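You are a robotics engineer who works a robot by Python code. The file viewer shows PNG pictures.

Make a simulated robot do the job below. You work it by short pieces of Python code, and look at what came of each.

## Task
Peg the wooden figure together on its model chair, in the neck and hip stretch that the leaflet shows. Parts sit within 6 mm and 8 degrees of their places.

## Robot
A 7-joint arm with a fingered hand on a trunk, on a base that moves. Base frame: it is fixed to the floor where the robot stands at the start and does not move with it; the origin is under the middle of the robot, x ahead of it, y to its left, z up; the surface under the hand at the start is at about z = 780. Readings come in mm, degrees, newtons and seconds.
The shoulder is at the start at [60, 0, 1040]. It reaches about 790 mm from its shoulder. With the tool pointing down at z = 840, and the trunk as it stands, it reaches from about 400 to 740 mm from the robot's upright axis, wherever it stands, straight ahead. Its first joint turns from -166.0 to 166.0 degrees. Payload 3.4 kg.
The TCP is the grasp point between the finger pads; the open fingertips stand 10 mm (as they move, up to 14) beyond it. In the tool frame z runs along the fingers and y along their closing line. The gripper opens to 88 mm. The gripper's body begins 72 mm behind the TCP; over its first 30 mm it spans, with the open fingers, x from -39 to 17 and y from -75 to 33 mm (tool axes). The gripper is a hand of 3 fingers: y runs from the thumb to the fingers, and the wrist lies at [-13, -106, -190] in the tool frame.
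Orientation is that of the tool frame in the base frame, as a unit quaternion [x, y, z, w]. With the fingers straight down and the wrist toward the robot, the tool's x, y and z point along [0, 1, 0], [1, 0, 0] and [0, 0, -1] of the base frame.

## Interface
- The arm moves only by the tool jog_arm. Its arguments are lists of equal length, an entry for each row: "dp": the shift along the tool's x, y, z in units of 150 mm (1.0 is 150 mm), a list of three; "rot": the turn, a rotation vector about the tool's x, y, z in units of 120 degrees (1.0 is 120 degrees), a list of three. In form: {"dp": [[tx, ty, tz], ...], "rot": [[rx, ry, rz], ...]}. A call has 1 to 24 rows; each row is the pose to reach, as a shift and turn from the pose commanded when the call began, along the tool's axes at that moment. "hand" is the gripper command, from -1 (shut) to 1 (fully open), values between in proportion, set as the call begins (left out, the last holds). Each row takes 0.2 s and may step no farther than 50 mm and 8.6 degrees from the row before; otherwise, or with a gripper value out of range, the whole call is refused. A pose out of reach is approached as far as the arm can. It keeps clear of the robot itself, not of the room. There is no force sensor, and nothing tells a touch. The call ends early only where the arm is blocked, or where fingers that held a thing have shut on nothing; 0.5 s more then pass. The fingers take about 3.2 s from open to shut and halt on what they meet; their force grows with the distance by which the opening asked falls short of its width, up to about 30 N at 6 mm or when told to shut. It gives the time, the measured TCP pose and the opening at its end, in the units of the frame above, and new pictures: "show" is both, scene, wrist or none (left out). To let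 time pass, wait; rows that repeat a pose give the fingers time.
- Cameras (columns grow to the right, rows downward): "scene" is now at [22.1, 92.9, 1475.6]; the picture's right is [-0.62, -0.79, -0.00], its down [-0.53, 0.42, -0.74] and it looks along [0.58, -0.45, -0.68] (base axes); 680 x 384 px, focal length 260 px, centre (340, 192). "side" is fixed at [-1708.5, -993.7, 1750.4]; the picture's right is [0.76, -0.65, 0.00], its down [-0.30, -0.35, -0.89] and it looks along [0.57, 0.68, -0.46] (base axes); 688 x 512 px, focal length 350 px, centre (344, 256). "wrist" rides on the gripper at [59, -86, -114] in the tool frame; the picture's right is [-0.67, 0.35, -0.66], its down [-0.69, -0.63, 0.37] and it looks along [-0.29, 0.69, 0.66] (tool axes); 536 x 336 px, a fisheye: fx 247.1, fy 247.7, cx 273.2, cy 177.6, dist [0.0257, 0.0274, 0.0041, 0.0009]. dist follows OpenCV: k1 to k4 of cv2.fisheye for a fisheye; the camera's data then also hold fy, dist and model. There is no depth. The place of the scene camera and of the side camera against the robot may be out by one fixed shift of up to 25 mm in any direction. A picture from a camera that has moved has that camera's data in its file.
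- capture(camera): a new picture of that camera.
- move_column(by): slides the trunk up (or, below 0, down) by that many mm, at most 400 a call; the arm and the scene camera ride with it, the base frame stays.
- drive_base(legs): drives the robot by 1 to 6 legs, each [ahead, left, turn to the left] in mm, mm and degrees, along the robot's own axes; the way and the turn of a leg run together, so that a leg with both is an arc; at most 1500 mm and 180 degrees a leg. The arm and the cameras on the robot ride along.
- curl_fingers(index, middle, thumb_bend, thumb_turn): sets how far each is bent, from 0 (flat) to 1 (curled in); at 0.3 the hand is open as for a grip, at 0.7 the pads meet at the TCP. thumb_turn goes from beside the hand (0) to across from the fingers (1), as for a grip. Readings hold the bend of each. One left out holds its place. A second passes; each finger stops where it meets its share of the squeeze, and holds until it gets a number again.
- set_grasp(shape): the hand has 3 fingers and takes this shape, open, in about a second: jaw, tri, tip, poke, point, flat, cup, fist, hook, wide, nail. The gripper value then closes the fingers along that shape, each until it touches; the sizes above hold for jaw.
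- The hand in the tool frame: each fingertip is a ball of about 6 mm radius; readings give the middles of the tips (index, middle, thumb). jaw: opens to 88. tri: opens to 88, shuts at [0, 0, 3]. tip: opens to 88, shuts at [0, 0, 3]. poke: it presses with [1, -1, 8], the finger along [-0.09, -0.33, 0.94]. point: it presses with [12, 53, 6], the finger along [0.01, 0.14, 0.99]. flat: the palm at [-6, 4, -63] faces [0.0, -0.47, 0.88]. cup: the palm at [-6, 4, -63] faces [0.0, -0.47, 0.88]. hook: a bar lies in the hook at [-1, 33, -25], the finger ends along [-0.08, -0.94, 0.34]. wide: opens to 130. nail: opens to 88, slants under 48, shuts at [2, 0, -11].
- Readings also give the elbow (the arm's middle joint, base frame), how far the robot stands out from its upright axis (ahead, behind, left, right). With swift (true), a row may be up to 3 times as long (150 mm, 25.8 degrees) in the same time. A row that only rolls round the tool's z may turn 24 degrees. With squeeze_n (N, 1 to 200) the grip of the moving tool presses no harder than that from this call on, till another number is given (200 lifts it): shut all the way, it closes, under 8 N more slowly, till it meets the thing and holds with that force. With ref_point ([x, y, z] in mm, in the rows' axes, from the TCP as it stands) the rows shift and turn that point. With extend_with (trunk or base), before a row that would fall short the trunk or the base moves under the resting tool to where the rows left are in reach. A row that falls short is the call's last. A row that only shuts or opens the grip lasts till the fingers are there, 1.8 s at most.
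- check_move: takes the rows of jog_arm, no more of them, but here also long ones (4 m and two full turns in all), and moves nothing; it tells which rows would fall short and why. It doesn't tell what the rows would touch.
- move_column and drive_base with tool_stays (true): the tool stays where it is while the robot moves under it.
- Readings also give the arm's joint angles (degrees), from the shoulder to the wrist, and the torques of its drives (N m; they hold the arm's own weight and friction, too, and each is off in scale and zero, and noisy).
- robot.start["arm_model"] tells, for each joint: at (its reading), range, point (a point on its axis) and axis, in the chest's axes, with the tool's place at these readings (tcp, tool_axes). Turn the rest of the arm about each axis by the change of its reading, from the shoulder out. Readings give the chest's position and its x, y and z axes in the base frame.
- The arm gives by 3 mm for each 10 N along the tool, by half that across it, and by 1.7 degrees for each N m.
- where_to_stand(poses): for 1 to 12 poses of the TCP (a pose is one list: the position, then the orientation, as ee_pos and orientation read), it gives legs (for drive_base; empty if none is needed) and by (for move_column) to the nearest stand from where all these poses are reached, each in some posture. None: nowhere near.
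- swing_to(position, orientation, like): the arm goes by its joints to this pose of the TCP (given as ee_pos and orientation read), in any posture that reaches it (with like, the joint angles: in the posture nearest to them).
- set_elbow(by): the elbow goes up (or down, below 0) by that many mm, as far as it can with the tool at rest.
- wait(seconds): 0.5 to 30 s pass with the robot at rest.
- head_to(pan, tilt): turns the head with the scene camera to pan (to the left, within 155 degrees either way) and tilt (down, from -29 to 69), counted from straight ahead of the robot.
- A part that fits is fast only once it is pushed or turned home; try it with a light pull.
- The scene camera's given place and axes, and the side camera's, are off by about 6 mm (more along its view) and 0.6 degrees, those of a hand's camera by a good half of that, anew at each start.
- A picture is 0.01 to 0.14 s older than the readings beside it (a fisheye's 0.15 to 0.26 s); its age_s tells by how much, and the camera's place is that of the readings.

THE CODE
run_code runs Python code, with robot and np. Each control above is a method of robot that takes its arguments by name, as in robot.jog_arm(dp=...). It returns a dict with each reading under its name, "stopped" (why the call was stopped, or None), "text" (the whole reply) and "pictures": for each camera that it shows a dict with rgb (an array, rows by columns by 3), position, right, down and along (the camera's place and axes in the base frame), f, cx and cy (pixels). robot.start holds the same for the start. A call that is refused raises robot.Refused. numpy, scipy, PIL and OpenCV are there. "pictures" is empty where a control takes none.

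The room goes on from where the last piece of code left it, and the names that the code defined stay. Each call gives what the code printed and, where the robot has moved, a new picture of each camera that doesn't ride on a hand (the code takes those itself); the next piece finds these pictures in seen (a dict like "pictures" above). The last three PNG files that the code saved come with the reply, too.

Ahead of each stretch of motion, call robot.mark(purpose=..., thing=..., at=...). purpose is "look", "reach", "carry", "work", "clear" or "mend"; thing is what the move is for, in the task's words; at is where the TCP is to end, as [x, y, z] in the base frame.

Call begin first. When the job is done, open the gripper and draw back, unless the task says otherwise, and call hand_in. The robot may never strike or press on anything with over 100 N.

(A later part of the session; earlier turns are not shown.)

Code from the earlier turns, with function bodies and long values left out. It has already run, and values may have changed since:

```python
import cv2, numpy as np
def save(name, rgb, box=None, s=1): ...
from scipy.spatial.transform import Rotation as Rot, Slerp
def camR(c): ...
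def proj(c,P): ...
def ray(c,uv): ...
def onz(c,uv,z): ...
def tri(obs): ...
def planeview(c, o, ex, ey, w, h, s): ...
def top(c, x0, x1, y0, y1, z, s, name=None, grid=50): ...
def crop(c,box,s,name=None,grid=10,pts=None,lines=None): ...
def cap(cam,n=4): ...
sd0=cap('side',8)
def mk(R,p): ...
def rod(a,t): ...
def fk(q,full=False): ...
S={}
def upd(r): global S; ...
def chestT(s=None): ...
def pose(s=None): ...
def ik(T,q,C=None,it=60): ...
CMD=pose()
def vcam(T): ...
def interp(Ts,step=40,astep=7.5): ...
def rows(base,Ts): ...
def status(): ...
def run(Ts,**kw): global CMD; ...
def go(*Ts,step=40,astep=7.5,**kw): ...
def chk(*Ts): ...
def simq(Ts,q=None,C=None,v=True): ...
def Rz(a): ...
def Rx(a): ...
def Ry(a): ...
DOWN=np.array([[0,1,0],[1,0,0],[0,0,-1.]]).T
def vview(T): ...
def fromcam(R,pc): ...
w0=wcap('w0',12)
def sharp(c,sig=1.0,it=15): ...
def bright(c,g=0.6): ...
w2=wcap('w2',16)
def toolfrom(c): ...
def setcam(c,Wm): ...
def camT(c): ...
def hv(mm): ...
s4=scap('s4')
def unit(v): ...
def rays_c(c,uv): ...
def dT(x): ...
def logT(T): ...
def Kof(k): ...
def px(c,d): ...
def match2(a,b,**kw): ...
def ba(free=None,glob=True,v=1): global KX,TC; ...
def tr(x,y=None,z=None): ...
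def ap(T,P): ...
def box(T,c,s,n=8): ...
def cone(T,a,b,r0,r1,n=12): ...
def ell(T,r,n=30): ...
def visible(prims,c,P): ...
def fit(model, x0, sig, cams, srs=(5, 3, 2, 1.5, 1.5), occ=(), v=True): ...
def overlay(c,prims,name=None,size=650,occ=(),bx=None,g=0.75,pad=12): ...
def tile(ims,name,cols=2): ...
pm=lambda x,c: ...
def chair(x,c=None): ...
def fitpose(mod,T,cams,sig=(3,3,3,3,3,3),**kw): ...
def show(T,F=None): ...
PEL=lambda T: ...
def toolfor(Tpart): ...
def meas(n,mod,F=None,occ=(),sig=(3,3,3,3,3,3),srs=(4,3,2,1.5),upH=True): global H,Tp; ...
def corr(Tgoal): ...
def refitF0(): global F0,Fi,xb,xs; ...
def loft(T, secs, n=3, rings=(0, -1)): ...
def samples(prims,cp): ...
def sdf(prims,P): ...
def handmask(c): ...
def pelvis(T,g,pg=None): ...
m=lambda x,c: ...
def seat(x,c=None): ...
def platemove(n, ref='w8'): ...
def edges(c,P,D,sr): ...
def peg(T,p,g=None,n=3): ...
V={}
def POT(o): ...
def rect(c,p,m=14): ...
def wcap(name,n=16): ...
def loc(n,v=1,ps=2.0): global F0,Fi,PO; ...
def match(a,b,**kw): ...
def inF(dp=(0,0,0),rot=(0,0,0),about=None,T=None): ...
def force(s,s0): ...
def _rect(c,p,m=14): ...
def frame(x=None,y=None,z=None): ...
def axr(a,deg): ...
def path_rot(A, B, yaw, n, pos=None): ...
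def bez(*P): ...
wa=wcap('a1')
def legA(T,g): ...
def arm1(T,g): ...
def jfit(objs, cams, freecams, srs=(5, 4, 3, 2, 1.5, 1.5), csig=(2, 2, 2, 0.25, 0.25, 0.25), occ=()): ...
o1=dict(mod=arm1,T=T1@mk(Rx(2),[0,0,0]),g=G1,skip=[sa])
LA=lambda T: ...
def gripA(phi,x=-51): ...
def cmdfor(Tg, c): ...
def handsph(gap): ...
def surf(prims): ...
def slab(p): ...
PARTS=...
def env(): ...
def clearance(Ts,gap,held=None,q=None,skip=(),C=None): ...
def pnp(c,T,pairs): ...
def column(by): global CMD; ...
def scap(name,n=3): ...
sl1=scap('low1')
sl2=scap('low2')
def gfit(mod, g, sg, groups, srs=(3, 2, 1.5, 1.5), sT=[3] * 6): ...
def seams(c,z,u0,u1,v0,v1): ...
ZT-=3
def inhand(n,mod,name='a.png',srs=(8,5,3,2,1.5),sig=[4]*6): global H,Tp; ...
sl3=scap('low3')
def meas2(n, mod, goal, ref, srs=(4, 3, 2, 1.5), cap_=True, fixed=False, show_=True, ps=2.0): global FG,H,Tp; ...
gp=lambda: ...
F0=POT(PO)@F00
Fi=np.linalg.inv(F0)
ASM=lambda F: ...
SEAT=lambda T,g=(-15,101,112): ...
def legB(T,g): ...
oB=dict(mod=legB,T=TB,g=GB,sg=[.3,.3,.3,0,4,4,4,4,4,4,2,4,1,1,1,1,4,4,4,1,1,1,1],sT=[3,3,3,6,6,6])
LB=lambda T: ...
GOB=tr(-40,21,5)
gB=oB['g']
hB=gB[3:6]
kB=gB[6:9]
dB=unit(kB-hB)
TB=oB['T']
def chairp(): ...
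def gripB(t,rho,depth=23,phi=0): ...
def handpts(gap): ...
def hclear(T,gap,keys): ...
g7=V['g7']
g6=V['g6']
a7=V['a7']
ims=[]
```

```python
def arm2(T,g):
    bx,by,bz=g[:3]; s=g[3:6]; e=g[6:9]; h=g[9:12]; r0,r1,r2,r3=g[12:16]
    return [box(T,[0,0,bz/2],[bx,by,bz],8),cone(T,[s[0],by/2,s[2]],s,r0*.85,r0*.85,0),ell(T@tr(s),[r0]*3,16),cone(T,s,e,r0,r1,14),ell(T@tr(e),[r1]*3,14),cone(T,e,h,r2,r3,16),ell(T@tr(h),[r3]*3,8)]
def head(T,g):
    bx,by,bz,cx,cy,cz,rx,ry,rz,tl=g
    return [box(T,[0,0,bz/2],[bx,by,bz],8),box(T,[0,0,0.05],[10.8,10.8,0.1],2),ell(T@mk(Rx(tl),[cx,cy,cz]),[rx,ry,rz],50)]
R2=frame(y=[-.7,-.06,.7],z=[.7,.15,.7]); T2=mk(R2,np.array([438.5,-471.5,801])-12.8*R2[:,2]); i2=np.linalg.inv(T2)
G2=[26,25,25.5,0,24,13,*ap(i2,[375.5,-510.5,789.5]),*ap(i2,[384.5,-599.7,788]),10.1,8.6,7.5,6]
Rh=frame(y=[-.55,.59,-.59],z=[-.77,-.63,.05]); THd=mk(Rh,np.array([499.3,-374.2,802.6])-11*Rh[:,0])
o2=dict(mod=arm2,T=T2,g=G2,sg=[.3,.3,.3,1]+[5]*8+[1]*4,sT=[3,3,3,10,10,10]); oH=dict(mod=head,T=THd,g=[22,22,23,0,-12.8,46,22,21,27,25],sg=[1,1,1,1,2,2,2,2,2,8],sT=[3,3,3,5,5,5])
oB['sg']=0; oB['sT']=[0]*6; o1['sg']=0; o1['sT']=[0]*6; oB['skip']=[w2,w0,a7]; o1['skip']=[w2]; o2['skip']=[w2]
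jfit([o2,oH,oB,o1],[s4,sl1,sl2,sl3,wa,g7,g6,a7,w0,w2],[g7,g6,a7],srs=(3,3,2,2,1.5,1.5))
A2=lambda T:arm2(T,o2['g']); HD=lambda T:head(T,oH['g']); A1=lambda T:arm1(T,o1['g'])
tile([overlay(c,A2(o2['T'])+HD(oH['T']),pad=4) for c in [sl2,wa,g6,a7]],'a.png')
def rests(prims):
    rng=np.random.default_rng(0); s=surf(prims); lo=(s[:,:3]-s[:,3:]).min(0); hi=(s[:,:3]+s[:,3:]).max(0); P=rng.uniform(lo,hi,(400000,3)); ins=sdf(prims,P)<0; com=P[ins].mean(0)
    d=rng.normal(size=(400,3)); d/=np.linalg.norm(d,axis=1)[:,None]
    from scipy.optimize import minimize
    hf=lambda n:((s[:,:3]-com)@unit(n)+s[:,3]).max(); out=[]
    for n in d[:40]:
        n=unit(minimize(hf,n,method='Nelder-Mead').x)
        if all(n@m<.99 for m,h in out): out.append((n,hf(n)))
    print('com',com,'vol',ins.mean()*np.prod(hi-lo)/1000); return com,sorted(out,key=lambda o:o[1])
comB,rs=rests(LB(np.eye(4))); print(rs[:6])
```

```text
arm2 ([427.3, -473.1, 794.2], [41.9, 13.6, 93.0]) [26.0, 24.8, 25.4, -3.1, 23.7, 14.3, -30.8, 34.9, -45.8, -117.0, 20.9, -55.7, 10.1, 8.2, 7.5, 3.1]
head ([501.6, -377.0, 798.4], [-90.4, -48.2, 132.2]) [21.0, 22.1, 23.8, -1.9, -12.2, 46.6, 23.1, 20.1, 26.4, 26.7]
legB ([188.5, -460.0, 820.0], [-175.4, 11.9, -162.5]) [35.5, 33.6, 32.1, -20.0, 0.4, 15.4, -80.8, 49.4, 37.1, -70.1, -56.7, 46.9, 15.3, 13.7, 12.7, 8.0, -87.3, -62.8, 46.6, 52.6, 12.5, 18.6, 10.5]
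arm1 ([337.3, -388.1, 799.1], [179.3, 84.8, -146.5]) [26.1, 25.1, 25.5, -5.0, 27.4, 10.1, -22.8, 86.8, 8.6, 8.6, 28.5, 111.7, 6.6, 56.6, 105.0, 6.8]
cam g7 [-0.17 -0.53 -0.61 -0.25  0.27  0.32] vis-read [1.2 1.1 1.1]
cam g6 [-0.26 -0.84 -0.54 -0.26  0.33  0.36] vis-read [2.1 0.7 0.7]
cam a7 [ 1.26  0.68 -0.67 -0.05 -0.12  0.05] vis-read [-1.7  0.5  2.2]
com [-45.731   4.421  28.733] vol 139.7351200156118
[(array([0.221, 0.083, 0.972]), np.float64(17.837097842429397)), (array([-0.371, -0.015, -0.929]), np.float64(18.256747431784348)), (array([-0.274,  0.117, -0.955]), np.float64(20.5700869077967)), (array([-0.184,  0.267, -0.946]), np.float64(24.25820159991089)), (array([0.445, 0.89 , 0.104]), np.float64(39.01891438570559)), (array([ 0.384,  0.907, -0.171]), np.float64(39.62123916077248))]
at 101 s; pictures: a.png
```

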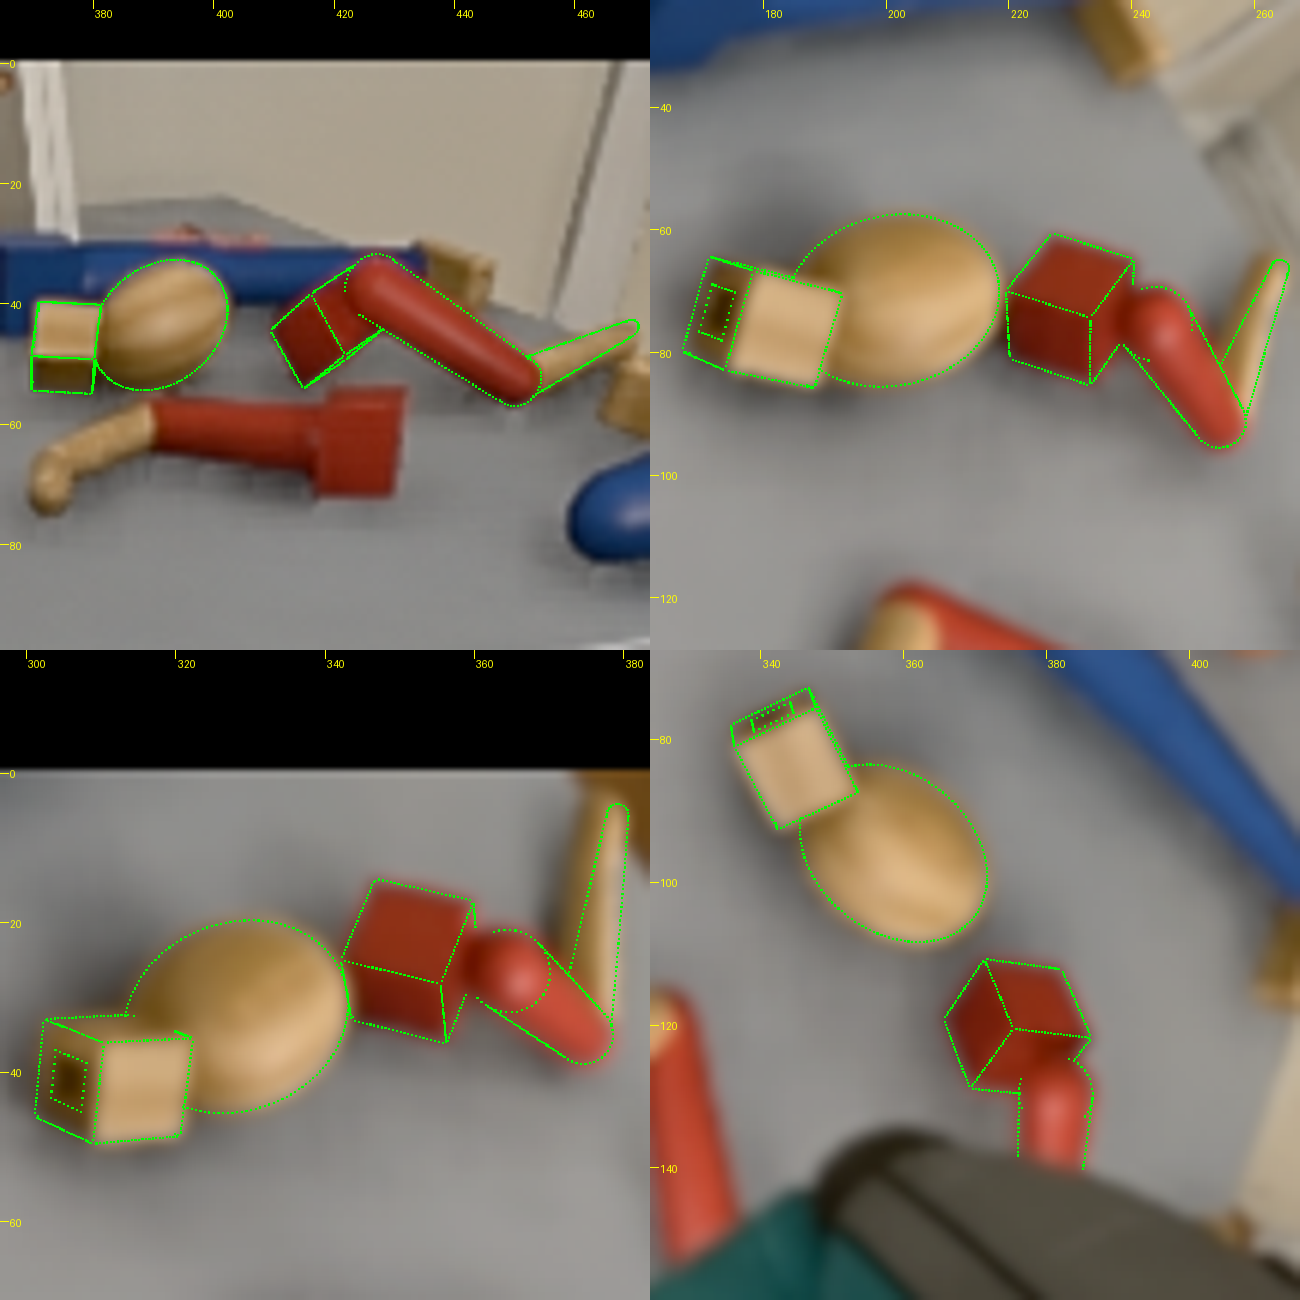

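```python
PARTS.pop('low'); PARTS['arm1']=lambda:A1(o1['T']); PARTS['arm2']=lambda:A2(o2['T']); PARTS['head']=lambda:HD(oH['T']); PARTS['legB']=lambda:LB(TB)
PARTS['spare']=lambda:[cone(np.eye(4),[570,-440,ZT+18],[500,-625,ZT+12],22,12,0),cone(np.eye(4),[505,-230,ZT+5],[490,-240,ZT+5],20,20,0)]
footB=gB[16:19]; fp=footB-hB; fp=fp-dB*(fp@dB); print(np.linalg.norm(fp)); fp=unit(fp)
def ringB(t,beta,depth=23,skew=0):
    # beta: angle of the foot from tool z, + toward the thumb
    return mk(frame(x=dB,z=fp)@Rx(-beta)@Rz(skew),hB+t*dB)@tr(0,0,depth)
def betaof(H): 
    f=H[:3,:3]@fp; d=H[:3,:3]@dB; p=ap(H,hB); t=-p[0]/d[0]
    return dict(beta=round(np.degrees(np.arctan2(-f[1],f[2])),1),t=round(t,1),axis_at=np.round(p+t*d,1),axis_dir=np.round(d,2))
print(betaof(np.linalg.inv(ringB(27,45))),betaof(np.linalg.inv(gripB(26,15,4))))
for t in (27,33):
  for b in (55,45,35):
    for sk in (0,-12):
        print(t,b,sk,[hclear(F0@GOB@tr(0,0,z)@ringB(t,b,23,sk),0,['chair','pelvis','legA']) for z in (11,0)],np.round(ringB(t,b)[:3,2],2))
for rho in (0,10,15,20,25): print('pick',rho,[hclear(TB@gripB(t,rho,4.5),42,['table','legB']) for t in (24,27,30)])
Tfin=F0@GOB@tr(0,0,25)@ringB(27,45); Tg=TB@gripB(26,15,4.5)
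for b in [(0,0,0),(60,-120,0),(60,-120,60),(100,0,0),(85,-50,0),(85,-50,60)]:
    C=tr(*b)@chestT(); print(b); q=simq(interp([CMD,tr(0,0,150)@Tg,Tg]),C=C); simq(interp([Tg,tr(0,0,200)@Tg,Tfin]),q,C=C)
```

```text
95.19206284651192
{'beta': np.float64(45.0), 't': np.float64(27.0), 'axis_at': array([  0.,   0., -23.]), 'axis_dir': array([ 1., -0.,  0.])} {'beta': np.float64(-69.8), 't': np.float64(26.0), 'axis_at': array([ 0., -0., -4.]), 'axis_dir': array([1., 0., 0.])}
27 55 0 ['chair:0(6) pelvis:4(6) legA:20(2)', 'chair:-11(6) pelvis:3(6) legA:20(2)'] [-0.62 -0.5  -0.6 ]
27 55 -12 ['chair:0(6) pelvis:11(6) legA:20(2)', 'chair:-6(6) pelvis:8(26) legA:18(11)'] [-0.62 -0.5  -0.6 ]
27 45 0 ['chair:-4(6) pelvis:1(6) legA:19(1)', 'chair:-11(6) pelvis:2(6) legA:18(2)'] [-0.65 -0.6  -0.46]
27 45 -12 ['chair:-2(6) pelvis:9(6) legA:19(2)', 'chair:-5(6) pelvis:9(24) legA:17(2)'] [-0.65 -0.6  -0.46]
27 35 0 ['chair:-5(6) pelvis:1(6) legA:16(1)', 'chair:-8(8) pelvis:4(6) legA:17(2)'] [-0.66 -0.68 -0.31]
27 35 -12 ['chair:-3(15) pelvis:9(6) legA:18(1)', 'chair:-8(15) pelvis:4(24) legA:16(2)'] [-0.66 -0.68 -0.31]
33 55 0 ['chair:0(6) pelvis:9(6) legA:24(2)', 'chair:-9(6) pelvis:8(6) legA:24(2)'] [-0.62 -0.5  -0.6 ]
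33 55 -12 ['chair:4(6) pelvis:16(6) legA:24(2)', 'chair:-1(6) pelvis:12(26) legA:23(11)'] [-0.62 -0.5  -0.6 ]
33 45 0 ['chair:-2(6) pelvis:7(6) legA:23(1)', 'chair:-6(6) pelvis:7(6) legA:22(2)'] [-0.65 -0.6  -0.46]
33 45 -12 ['chair:2(6) pelvis:15(6) legA:23(2)', 'chair:0(6) pelvis:11(24) legA:21(2)'] [-0.65 -0.6  -0.46]
33 35 0 ['chair:-1(6) pelvis:7(6) legA:20(1)', 'chair:-4(8) pelvis:8(6) legA:21(1)'] [-0.66 -0.68 -0.31]
33 35 -12 ['chair:1(15) pelvis:15(6) legA:22(1)', 'chair:-2(15) pelvis:8(24) legA:20(2)'] [-0.66 -0.68 -0.31]
pick 0 ['table:9(0) legB:1(3)', 'table:9(0) legB:0(3)', 'table:8(0) legB:-1(3)']
pick 10 ['table:5(2) legB:4(0)', 'table:5(2) legB:2(0)', 'table:5(2) legB:0(0)']
pick 15 ['table:3(2) legB:4(2)', 'table:3(2) legB:3(0)', 'table:2(2) legB:0(0)']
pick 20 ['table:1(2) legB:4(2)', 'table:1(2) legB:4(0)', 'table:0(2) legB:1(0)']
pick 25 ['table:0(2) legB:4(2)', 'table:0(2) legB:4(2)', 'table:-1(2) legB:3(0)']
(0, 0, 0)
q [  47.   45.  -37.  119.  128.   53. -149.] worst 0.0001
q [  3.  68.  -2.  25.   0. 115. -37.] worst 0.004
(60, -120, 0)
q [ -52.  -20. -147.  147.  110.   33. -172.] worst 0.1267
q [-43.  67. -72.  64.  54. 113. -51.] worst 0.0475
(60, -120, 60)
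q [ -63.  -36. -147.  134.  103.   36. -172.] worst 0.2203
q [-36.  61. -47.  67.  39.  97. -43.] worst 0.1579
(100, 0, 0)
q [ -50.  -44. -146.  119.   96.   24. -168.] worst 0.0001
q [-31.  47. -53.  83.  27.  96. -58.] worst 0.0001
(85, -50, 0)
q [ -50.  -37. -147.  130.  102.   27. -172.] worst 0.045
q [-42.  60. -69.  78.  43. 105. -60.] worst 0.0001
(85, -50, 60)
q [ -48.  -54. -147.  126.  -60.  -27.  -22.] worst 0.0385
q [ -42.   67.  -68.   80. -131. -100.  118.] worst 0.0001
at 101 s; pictures: none, as the robot has not moved
```

```python
Tg=TB@gripB(29,18,4.5); Tpre=Tg@tr(0,0,-55)
A=tr(0,0,35)@CMD
P=interp([CMD,A],20)+path_rot(A,Tpre,0,17,bez(A[:3,3],[470,-160,1030],[260,-360,960],Tpre[:3,3]))
print(max(np.linalg.norm(logT(np.linalg.inv(a)@b)[3:]) for a,b in zip(P[:-1],P[1:])),max(np.linalg.norm(logT(np.linalg.inv(a)@b)[:3]) for a,b in zip(P[:-1],P[1:])))
clearance(P[::2]+[Tg],42); chk(*(P+[Tg]))
```

```text
5.315379842184017 33.50977167720591
0 [ 531 -101  963] [-25  44 -59  78  30  77  79]  hand1-legA 2 | arm13-chair 127
1 [ 519 -113  988] [-27  40 -61  80  26  76  75]  hand0-legA 32 | arm13-chair 155
2 [ 487 -144  996] [-33  33 -66  90  18  67  66]  hand2-legA 58 | arm13-chair 178
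3 [ 447 -182  995] [-40  25 -73 102   9  55  57]  hand2-legA 90 | arm13-chair 204
4 [ 402 -226  986] [-49  17 -84 114  -1  42  50]  hand2-legA 135 | arm13-legA 224
5 [ 356 -271  971] [ -61   10 -103  124  -11   27   40]  hand1-arm1 162 | arm13-legA 239
6 [ 312 -315  949] [ -69    4 -121  131  -11   11   21]  hand1-arm1 133 | arm13-legA 265
7 [ 272 -356  921] [ -50   -8 -113  134  -16   -2    3]  hand1-legB 107 | arm13-table 261
8 [ 240 -391  888] [ -50  -24 -122  132  -32  -11   -7]  hand2-legB 69 | arm13-legB 225
9 [ 219 -416  852] [ -46  -40 -126  127  -49  -16  -15]  hand1-legB 33 | arm13-legB 184
10 [ 228 -432  800] [ -58  -49 -139  121  -45  -21  -21]  hand2-table 1 | arm13-legB 134
every row is in reach
fingertips at the last pose, as now bent (base frame): [[231.0, -428.0, 795.0], [223.0, -440.0, 798.0], [222.0, -431.0, 795.0]]
at 101 s; pictures: scene, side
```

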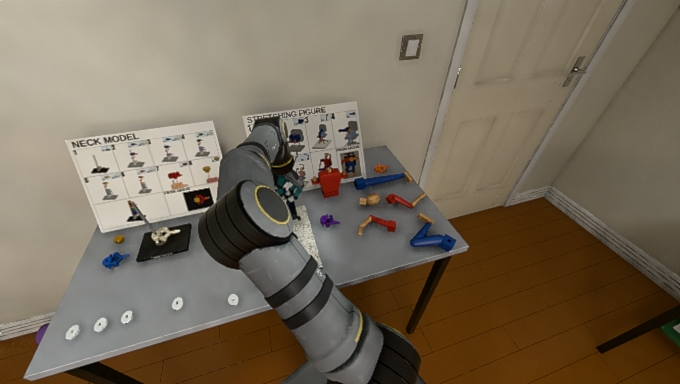

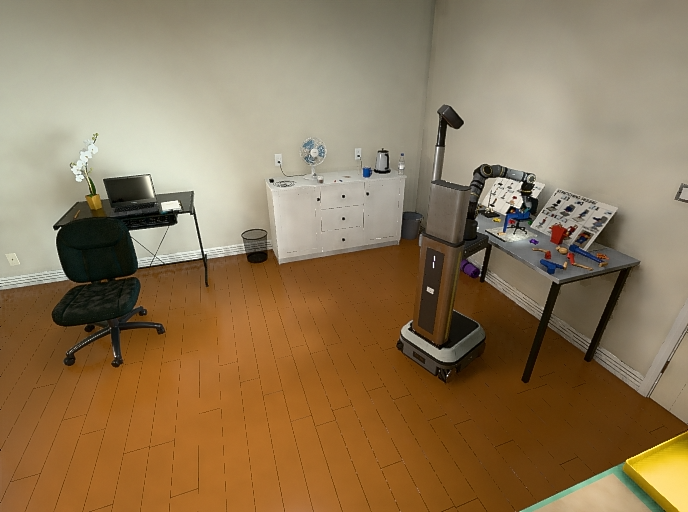

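```python
robot.mark(purpose='reach',thing='crossed leg of the wooden figure',at=Tg[:3,3].tolist())
run(P[:2]); run(P[2:],hand=hv(44))
print(S['elbow'],S['chest position'])
def locobj(c,prims,srs=(8,5,3,2,1.5),sig=(3,3,3,.3,.3,.3),occ=()):
    C=camT(c)
    def mv(p,M):
        if p[0]=='cone': return (p[0],ap(M,p[1]),ap(M,p[2]))+p[3:]
        if p[0]=='poly': return (p[0],ap(M,p[1]))+p[2:]
        return (p[0],M@p[1])+p[2:]
    x=fit(lambda x,c_:[mv(p,C@np.linalg.inv(dT(x))@np.linalg.inv(C)) for p in prims],np.zeros(6),sig,[c],srs=srs,v=False,occ=occ); setcam(c,C@dT(x))
    print('vis-read',np.round(toolfrom(c)[:3,3]-c['T'][:3,3],1),np.round(x[3:],2))
b1=wcap('b1'); locobj(b1,LB(TB)+A1(o1['T'])+A2(o2['T'])+HD(oH['T']))
overlay(b1,LB(TB)+A1(o1['T'])+A2(o2['T'])+HD(oH['T']),'a.png',1300,bx=(0,0,536,336))
```

```text
t 101.5 pos [529.5, -101.7, 979.0] gap 0.0 err(world) [-1.5 -0.8 -1.1] roterr(world) [0.2  0.01 0.03] q [-24.4, 42.7, -58.9, 75.9, 29.3, 79.6, 79.4] stopped None
t 105.7 pos [219.1, -416.5, 850.9] gap 43.6 err(world) [-0.1 -0.8 -1.2] roterr(world) [ 0.04  0.06 -0.11] q [-40.3, -47.1, -119.4, 127.2, -30.6, -11.2, -38.7] stopped None
[-75.2, -154.1, 1203.9] [-0.3, -0.5, 1040.6]
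vis-read [-1.9  0.8  0.7] [ 0.02 -0.19  0.43]
at 106 s; pictures: scene, side, a.png
```

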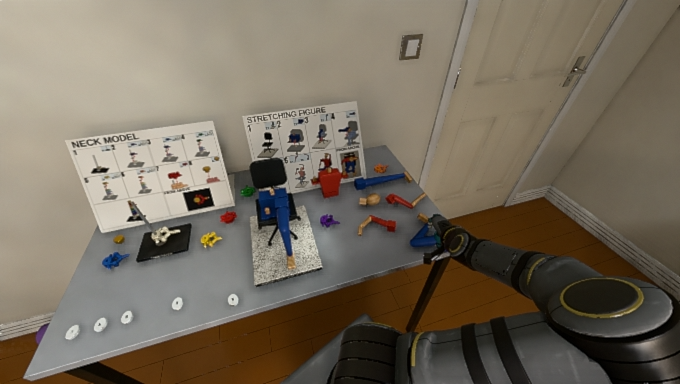

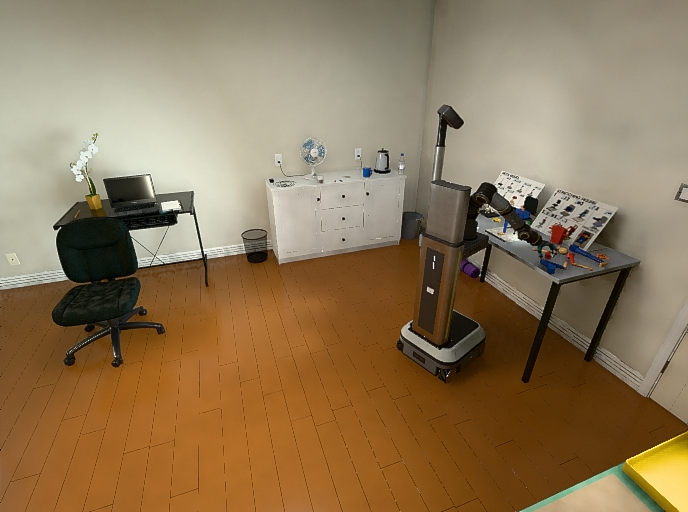

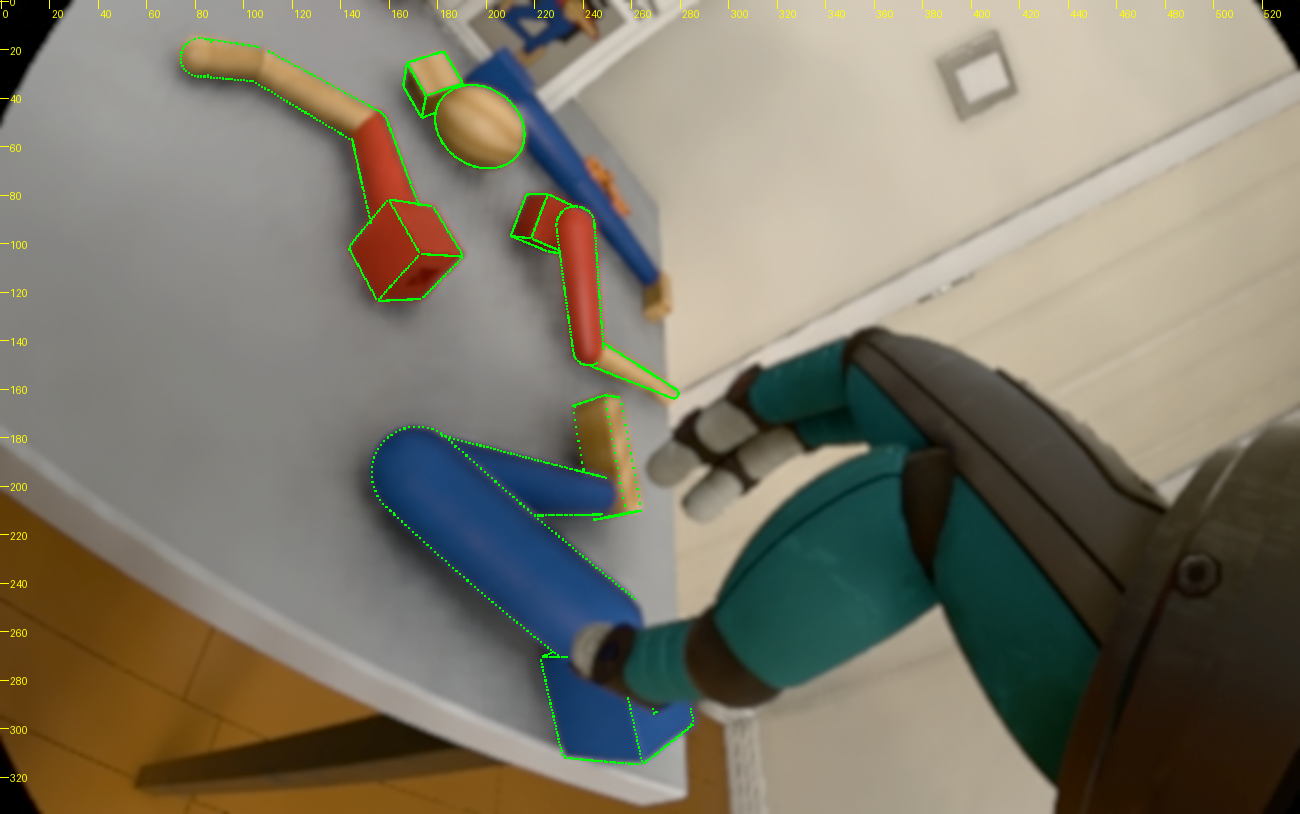

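```python
Tc=cmdfor(Tg,b1); Tc=tr(0,0,0.3)@Tc
go(Tc@tr(0,0,-14),Tc@tr(0,0,-5),Tc,step=21)
run([CMD],hand=hv(19),squeeze_n=9)
c=wcap('b2'); locobj(c,A1(o1['T'])+A2(o2['T'])+HD(oH['T']))
def gsearch(mod,c,Ts,occ=(),top=4,srs=(6,4,3,2,1.5)):
    # pick among start poses by edge score
    def score(T,sr):
        pr=mod(T); P,D=samples(pr,c['position']); ok=visible(list(pr)+list(occ),c,P)
        if ok.sum()<8: return -1
        q,n,w=edges(c,P[ok],D[ok],sr); e=np.abs(((proj(c,P[ok])-q)*n).sum(1)); return (w*np.exp(-(e/(sr*.5))**2)).sum()/(ok.sum()+10)
    s=[score(T,6) for T in Ts]; out=[]
    for i in np.argsort(s)[::-1][:top]:
        T=fitpose(mod,Ts[i],[c],sig=[5]*6,srs=srs,occ=occ,v=False); out.append((score(T,2),T))
    out.sort(key=lambda o:-o[0]); print('scores',[round(o[0],2) for o in out]); return out[0][1]
Tp=gsearch(LB,c,[toolfrom(c)@np.linalg.inv(ringB(29,b,d)) for b in range(-75,-40,5) for d in (5,9,13,17)])
H=np.linalg.inv(toolfrom(c))@Tp; print(betaof(H),S['fingertips'],S['bend'])
overlay(c,LB(Tp),'a.png',900)
```

```text
t 107.1 pos [229.7, -431.8, 798.9] gap 43.9 err(world) [-0.5  0.5 -2.3] roterr(world) [ 0.01  0.14 -0.21] q [-51.0, -55.1, -129.8, 120.7, -30.6, -16.5, -42.6] stopped None
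t 108.4 pos [230.3, -432.2, 798.6] gap 26.8 err(world) [ 0.1  0.1 -2.6] roterr(world) [ 0.06  0.04 -0.19] q [-51.3, -55.2, -130.0, 120.6, -30.5, -16.6, -42.7] stopped None
vis-read [-0.9  0.3 -0.6] [0.08 0.14 0.28]
scores [np.float64(0.62), np.float64(0.62), np.float64(0.62), np.float64(0.5)]
{'beta': np.float64(-67.4), 't': np.float64(29.0), 'axis_at': array([ 0. ,  0.4, -6.9]), 'axis_dir': array([ 1.  ,  0.  , -0.02])} [[4.7, 18.2, 3.1], [-8.8, 18.9, 2.7], [0.1, -18.3, 1.4]] [0.59, 0.59, 0.58, 1.0]
at 108 s; pictures: scene, side, a.png
```

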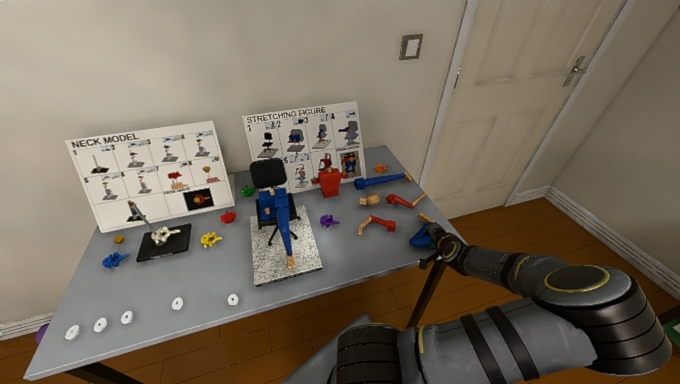

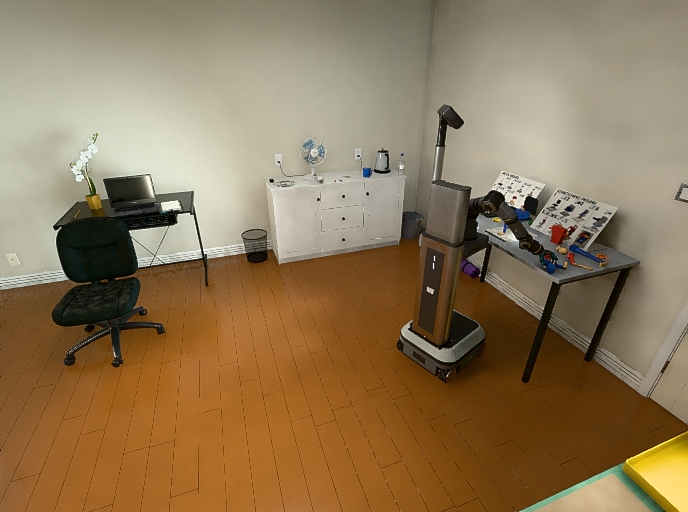

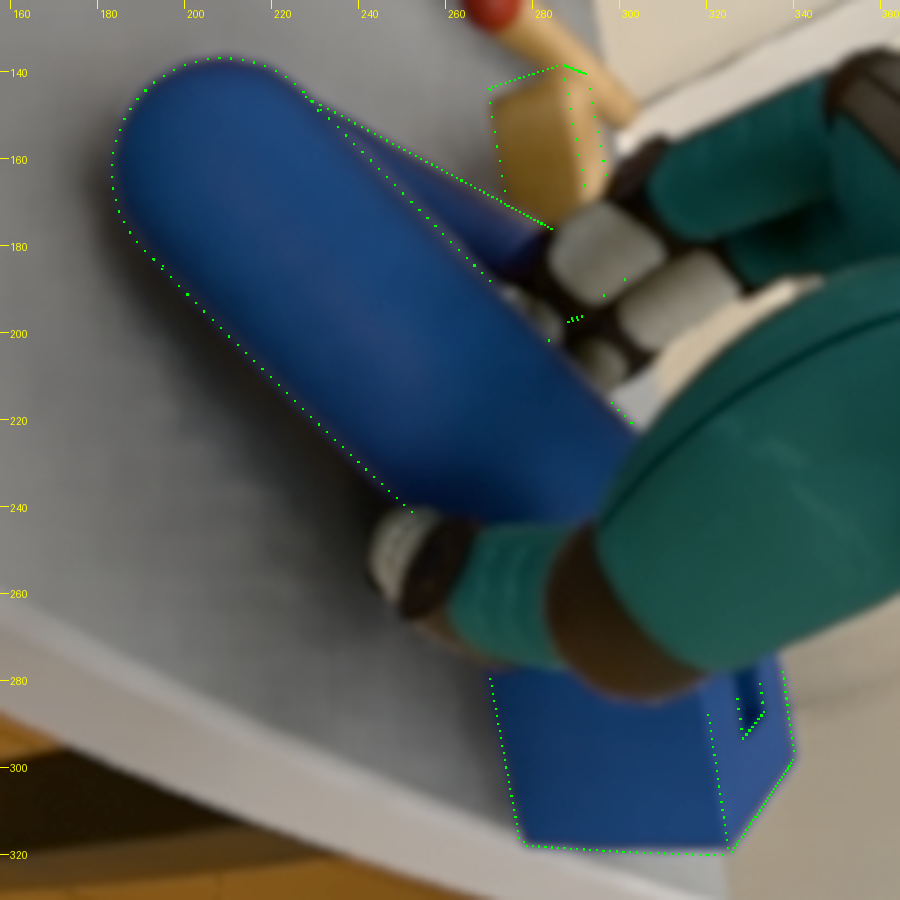

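```python
robot.mark(purpose='carry',thing='crossed leg of the wooden figure, turned over on the way',at=(F0@GOB@ringB(30,55))[:3,3].tolist())
def ringmeas(n,bs,ds=(15,19,23),ts=(29,),name='a.png',occ=()):
    global Tp,H
    c=wcap(n); T0=toolfrom(c); b0=betaof(H); p=b0['axis_at']
    cands=[T0@H]+[T0@np.linalg.inv(ringB(t,b,d)) for b in bs for d in ds for t in ts]+[T0@tr(0,0,-d)@mk(axr(b0['axis_dir'],b-b0['beta']),[0,0,0])@tr(-p)@H for b in bs for d in ds]
    Tp=gsearch(LB,c,cands,occ=occ); H=np.linalg.inv(T0)@Tp; s=surf(LB(Tp))
    print(betaof(H),S['fingertips'],S['bend'],'lowest above table',round((s[:,2]-s[:,3]).min()-ZT,1),'foot',ap(Tp,footB))
    overlay(c,LB(Tp),name,900); return c
go(tr(0,0,8)@CMD,tr(10,-3,35)@CMD,tr(42,-14,75)@CMD,step=13)
c=ringmeas('b3',range(-75,0,5),(7,11,15,19))
```

```text
t 110.7 pos [270.7, -446.0, 873.9] gap 26.3 err(world) [-1.5  0.3 -2.3] roterr(world) [ 0.11  0.2  -0.21] q [-55.1, -42.9, -123.5, 118.2, -21.7, -9.0, -36.9] stopped None
scores [np.float64(0.73), np.float64(0.73), np.float64(0.73), np.float64(0.73)]
{'beta': np.float64(-66.7), 't': np.float64(28.9), 'axis_at': array([ 0. ,  0.9, -6.2]), 'axis_dir': array([1.  , 0.02, 0.01])} [[4.7, 18.2, 3.1], [-8.8, 18.9, 2.7], [0.1, -18.3, 1.4]] [0.59, 0.59, 0.58, 1.0] lowest above table 76.4 foot [ 339.751 -509.977  872.628]
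at 111 s; pictures: scene, side, a.png
```

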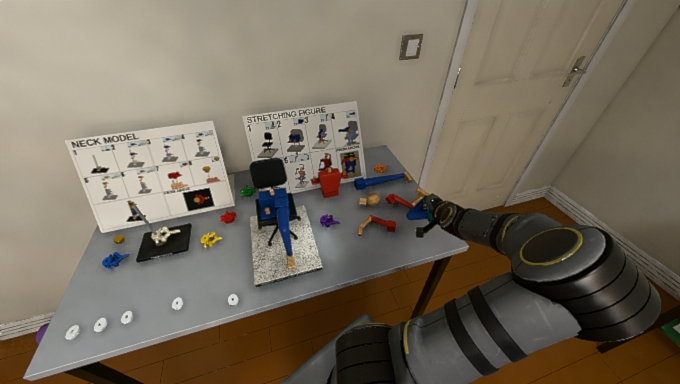

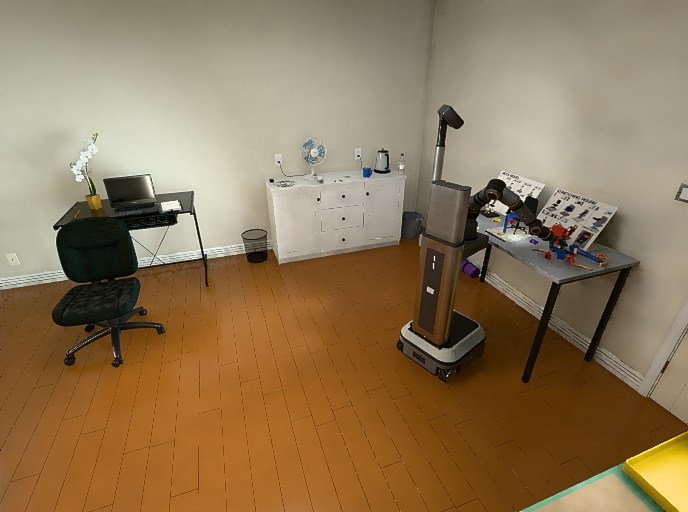

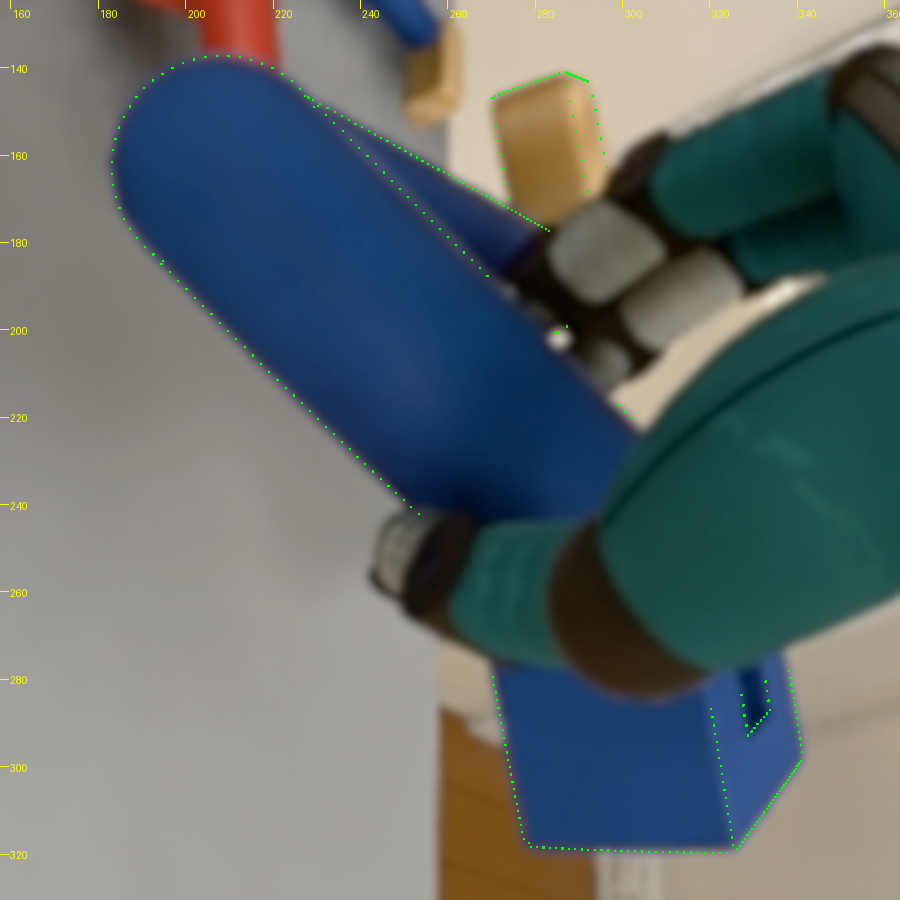

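```python
go(tr(3,0,10)@CMD,step=1.3,hand=-1)
c=ringmeas('b4',range(-75,15,5),(7,11,15,19,23))
```

```text
t 113.1 pos [273.4, -447.0, 884.8] gap 26.2 err(world) [-1.8 -0.7 -1.4] roterr(world) [ 0.16  0.1  -0.19] q [-54.7, -41.7, -122.4, 118.0, -21.1, -7.9, -36.2] stopped None
scores [np.float64(0.72), np.float64(0.72), np.float64(0.72), np.float64(0.72)]
{'beta': np.float64(-66.6), 't': np.float64(28.9), 'axis_at': array([ 0. ,  0.9, -6.2]), 'axis_dir': array([1.  , 0.02, 0.  ])} [[4.7, 18.2, 3.1], [-8.8, 18.9, 2.7], [0.1, -18.3, 1.4]] [0.59, 0.58, 0.58, 1.0] lowest above table 87.2 foot [ 342.497 -510.912  883.415]
at 113 s; pictures: scene, side, a.png
```

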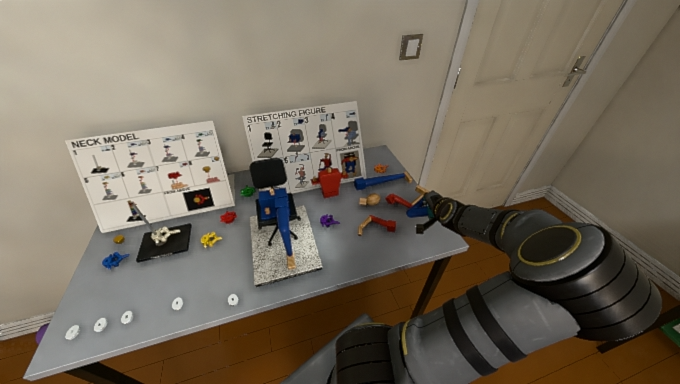

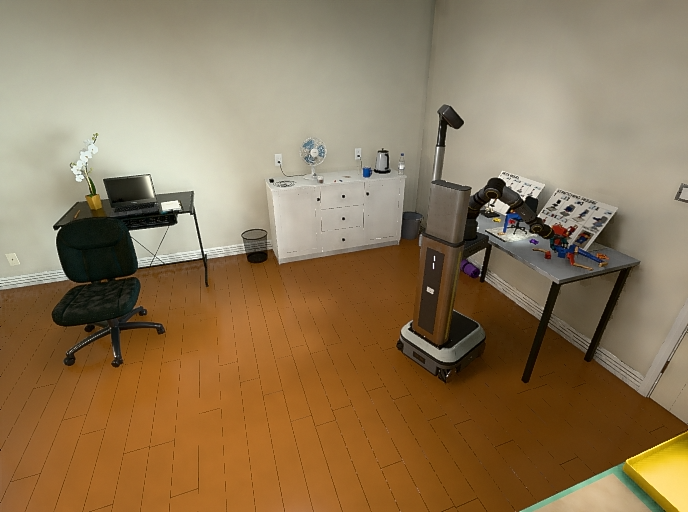

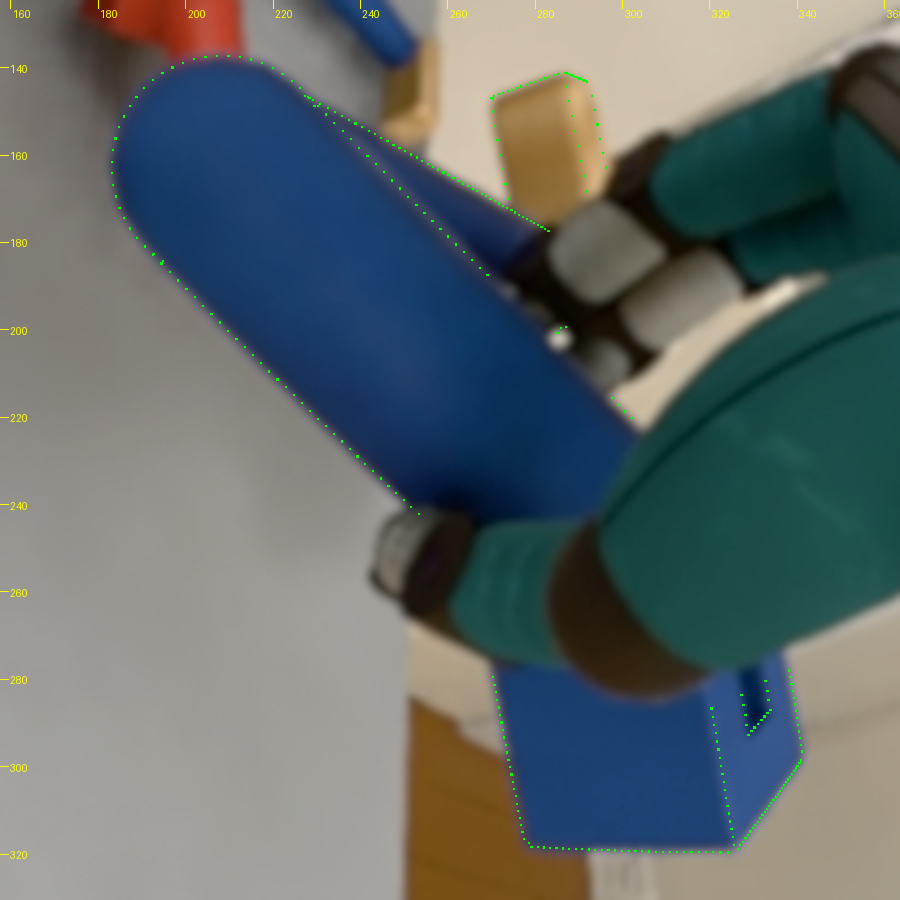

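```python
run([CMD]*3,hand=-1,squeeze_n=15)
c=ringmeas('b5',range(-75,15,5),(7,11,15,19,23))
```

```text
t 113.9 pos [273.4, -447.0, 884.8] gap 23.0 err(world) [-1.8 -0.7 -1.4] roterr(world) [ 0.16  0.1  -0.19] q [-54.7, -41.7, -122.4, 118.0, -21.1, -7.9, -36.2] stopped None
scores [np.float64(0.75), np.float64(0.75), np.float64(0.75), np.float64(0.74)]
{'beta': np.float64(-67.5), 't': np.float64(29.4), 'axis_at': array([ 0. ,  0.6, -6.2]), 'axis_dir': array([ 1.  , -0.01,  0.02])} [[4.0, 17.4, 3.4], [-9.6, 17.6, 2.8], [-1.0, -17.4, 1.9]] [0.6, 0.59, 0.6, 1.0] lowest above table 86.3 foot [ 343.327 -509.721  884.793]
at 114 s; pictures: scene, side, a.png
```

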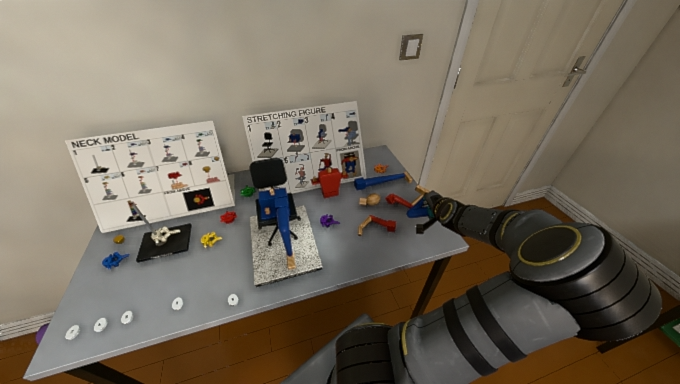

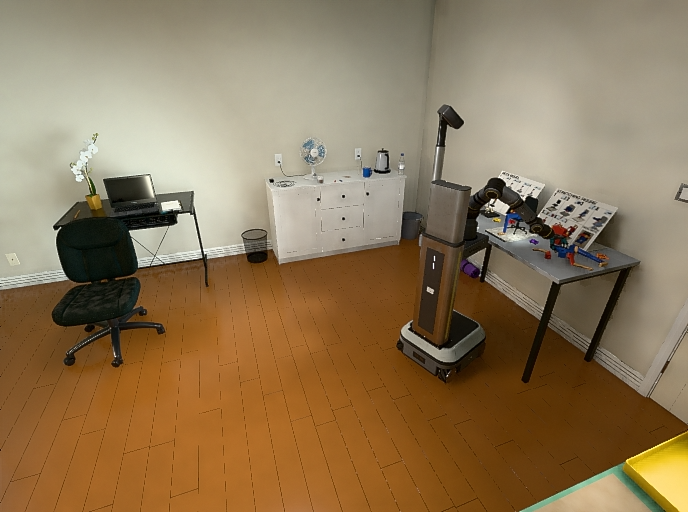

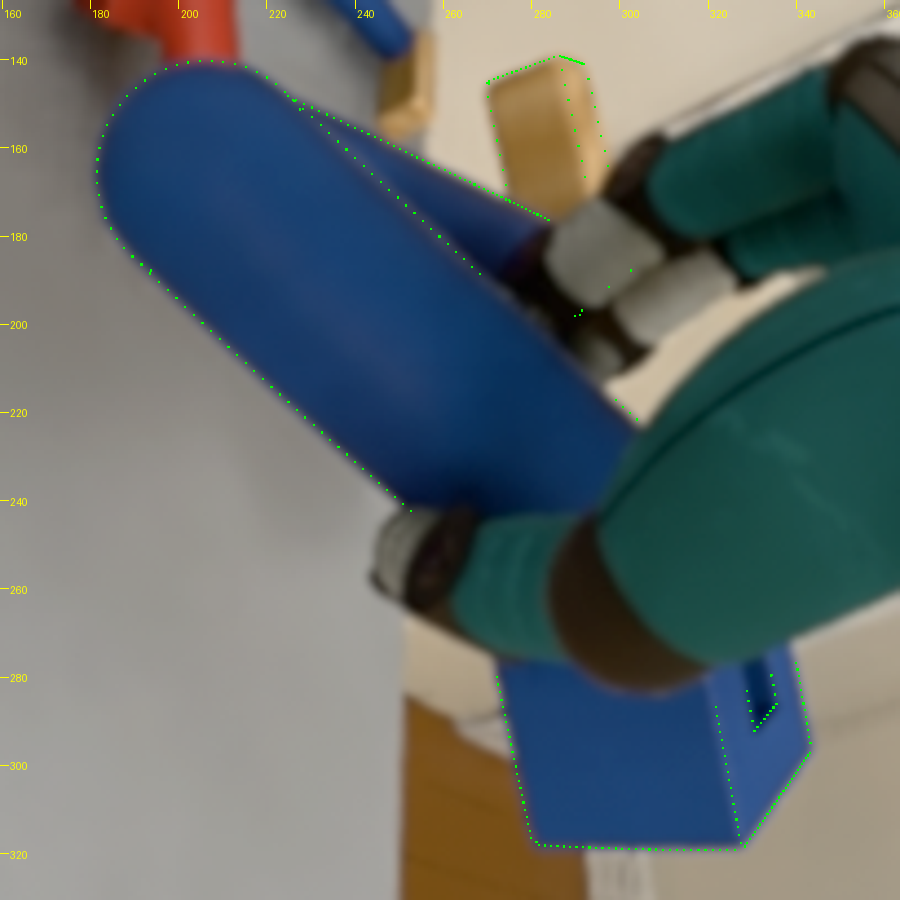

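```python
def RB(yaw,tau): return Rz(yaw)@DOWN@Rx(tau)
print(RB(0,90)[:,2],RB(0,90)[:,1])
def lowest(T):
    s=surf(LB(T)); i=(s[:,2]-s[:,3]).argmin(); return s[i,:3]-[0,0,s[i,3]]
Fp=np.array([252,-468,ZT])
def standB(yaw,tau,Hh,dz=0):
    T=mk(RB(yaw,tau),[0,0,0]); return tr(Fp-lowest(T@Hh)+[0,0,dz])@T
YW=45
T1_=standB(YW,88,H,8); print(T1_[:3,3])
b=bez(CMD[:3,3],CMD[:3,3]+[0,10,45],T1_[:3,3]+[0,0,25],T1_[:3,3]); n=20
E0=Rot.from_matrix(RB(-36.4,-18).T@CMD[:3,:3]).as_rotvec()
P=[mk(RB(-36.4+(YW+36.4)*k/n,-18+106*k/n)@Rot.from_rotvec(E0*(1-k/n)).as_matrix(),b(k/n)) for k in range(1,n+1)]
print(max(np.linalg.norm(logT(np.linalg.inv(a)@b_)[3:]) for a,b_ in zip([CMD]+P[:-1],P)))
PARTS.pop('legB',None)
q=clearance(P[1::2],24,lambda T:LB(T@H))
def Hroll(beta,t=29.4): return np.linalg.inv(ringB(t,beta,min(23,6.2+np.radians(beta+67.5)*14.5)))
seq=[(88,-67),(88,-57),(85,-45),(70,-30),(55,-15),(40,0),(25,15),(10,30),(0,45),(-5,55)]
for tau,be in seq: q=clearance([standB(YW,tau,Hroll(be))],15,lambda T:LB(T@Hroll(be)),q=q,skip=('table',))
chk(*(P[1::2]+[standB(YW,tau,Hroll(be)) for tau,be in seq]))
```

```text
[-1.  0. -0.] [ 0.  0. -1.]
[ 269.12  -459.011  901.036]
6.682109832567563
0 [ 275 -444  898] [ -55  -43 -118  109  -24   14  -38]  hand0-arm1 105 | arm13-table 237 | part171-arm2 58
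1 [ 275 -444  907] [ -61  -45 -119   98  -26   32  -41]  hand0-arm1 108 | arm13-table 266 | part171-arm2 49
2 [ 274 -445  914] [ -71  -47 -122   87  -29   49  -44]  hand0-arm1 111 | arm13-head 269 | part185-arm2 49
3 [ 273 -446  918] [ -80  -50 -125   76  -34   63  -47]  hand3-arm1 109 | arm13-head 259 | part175-arm1 49
4 [ 272 -449  920] [ -89  -52 -129   67  -39   73  -51]  hand3-arm1 107 | arm13-head 244 | part174-arm1 38
5 [ 271 -452  920] [ -97  -55 -133   62  -46   80  -55]  hand5-arm1 100 | arm13-head 227 | part171-table 35
6 [ 270 -454  917] [-104  -56 -137   61  -53   84  -58]  hand5-arm1 93 | arm13-head 205 | part185-table 25
7 [ 270 -457  913] [-108  -56 -141   65  -60   84  -59]  hand6-arm1 86 | arm13-head 181 | part185-table 17
8 [ 269 -458  908] [-112  -55 -146   71  -69   82  -57]  hand8-arm1 75 | arm13-head 155 | part185-table 12
9 [ 269 -459  901] [-114  -55 -147   79  -81   82  -52]  hand10-arm1 60 | arm13-head 129 | part181-table 8
0 [ 269 -458  892] [-114  -56 -147   79  -81   82  -51]  hand10-arm1 52 | arm13-head 122 | part166-arm2 91
0 [ 281 -447  886] [-116  -57 -147   79  -81   83  -49]  hand10-arm1 41 | arm13-head 119 | part122-arm1 87
0 [ 290 -438  877] [-116  -58 -145   78  -79   82  -49]  hand8-arm1 29 | arm13-head 120 | part122-arm1 71
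0 [ 288 -440  873] [-107  -55 -139   80  -71   75  -57]  hand8-arm1 36 | arm13-head 147 | part122-arm1 71
0 [ 287 -441  867] [ -98  -55 -132   78  -61   71  -67]  hand6-arm1 37 | arm13-head 169 | part122-arm1 71
0 [ 288 -440  861] [ -90  -59 -126   74  -51   71  -77]  hand6-arm1 39 | arm13-head 186 | part122-arm1 71
0 [ 292 -436  857] [ -85  -64 -120   69  -42   73  -87]  hand6-arm1 45 | arm13-head 199 | part122-arm1 71
0 [ 296 -432  856] [ -82  -72 -116   61  -33   79  -95]  hand4-arm1 48 | arm13-head 209 | part122-arm1 71
0 [ 302 -426  850] [ -82  -77 -113   55  -29   83  -99]  hand4-arm1 44 | arm13-head 208 | part122-arm1 64
0 [ 309 -420  844] [ -82  -80 -112   53  -27   84 -101]  hand1-arm1 34 | arm13-head 202 | part122-arm1 54
every row is in reach
fingertips at the last pose, as now bent (base frame): [[317.0, -405.0, 840.0], [327.0, -413.0, 840.0], [297.0, -432.0, 838.0]]
at 114 s; pictures: scene, side
```

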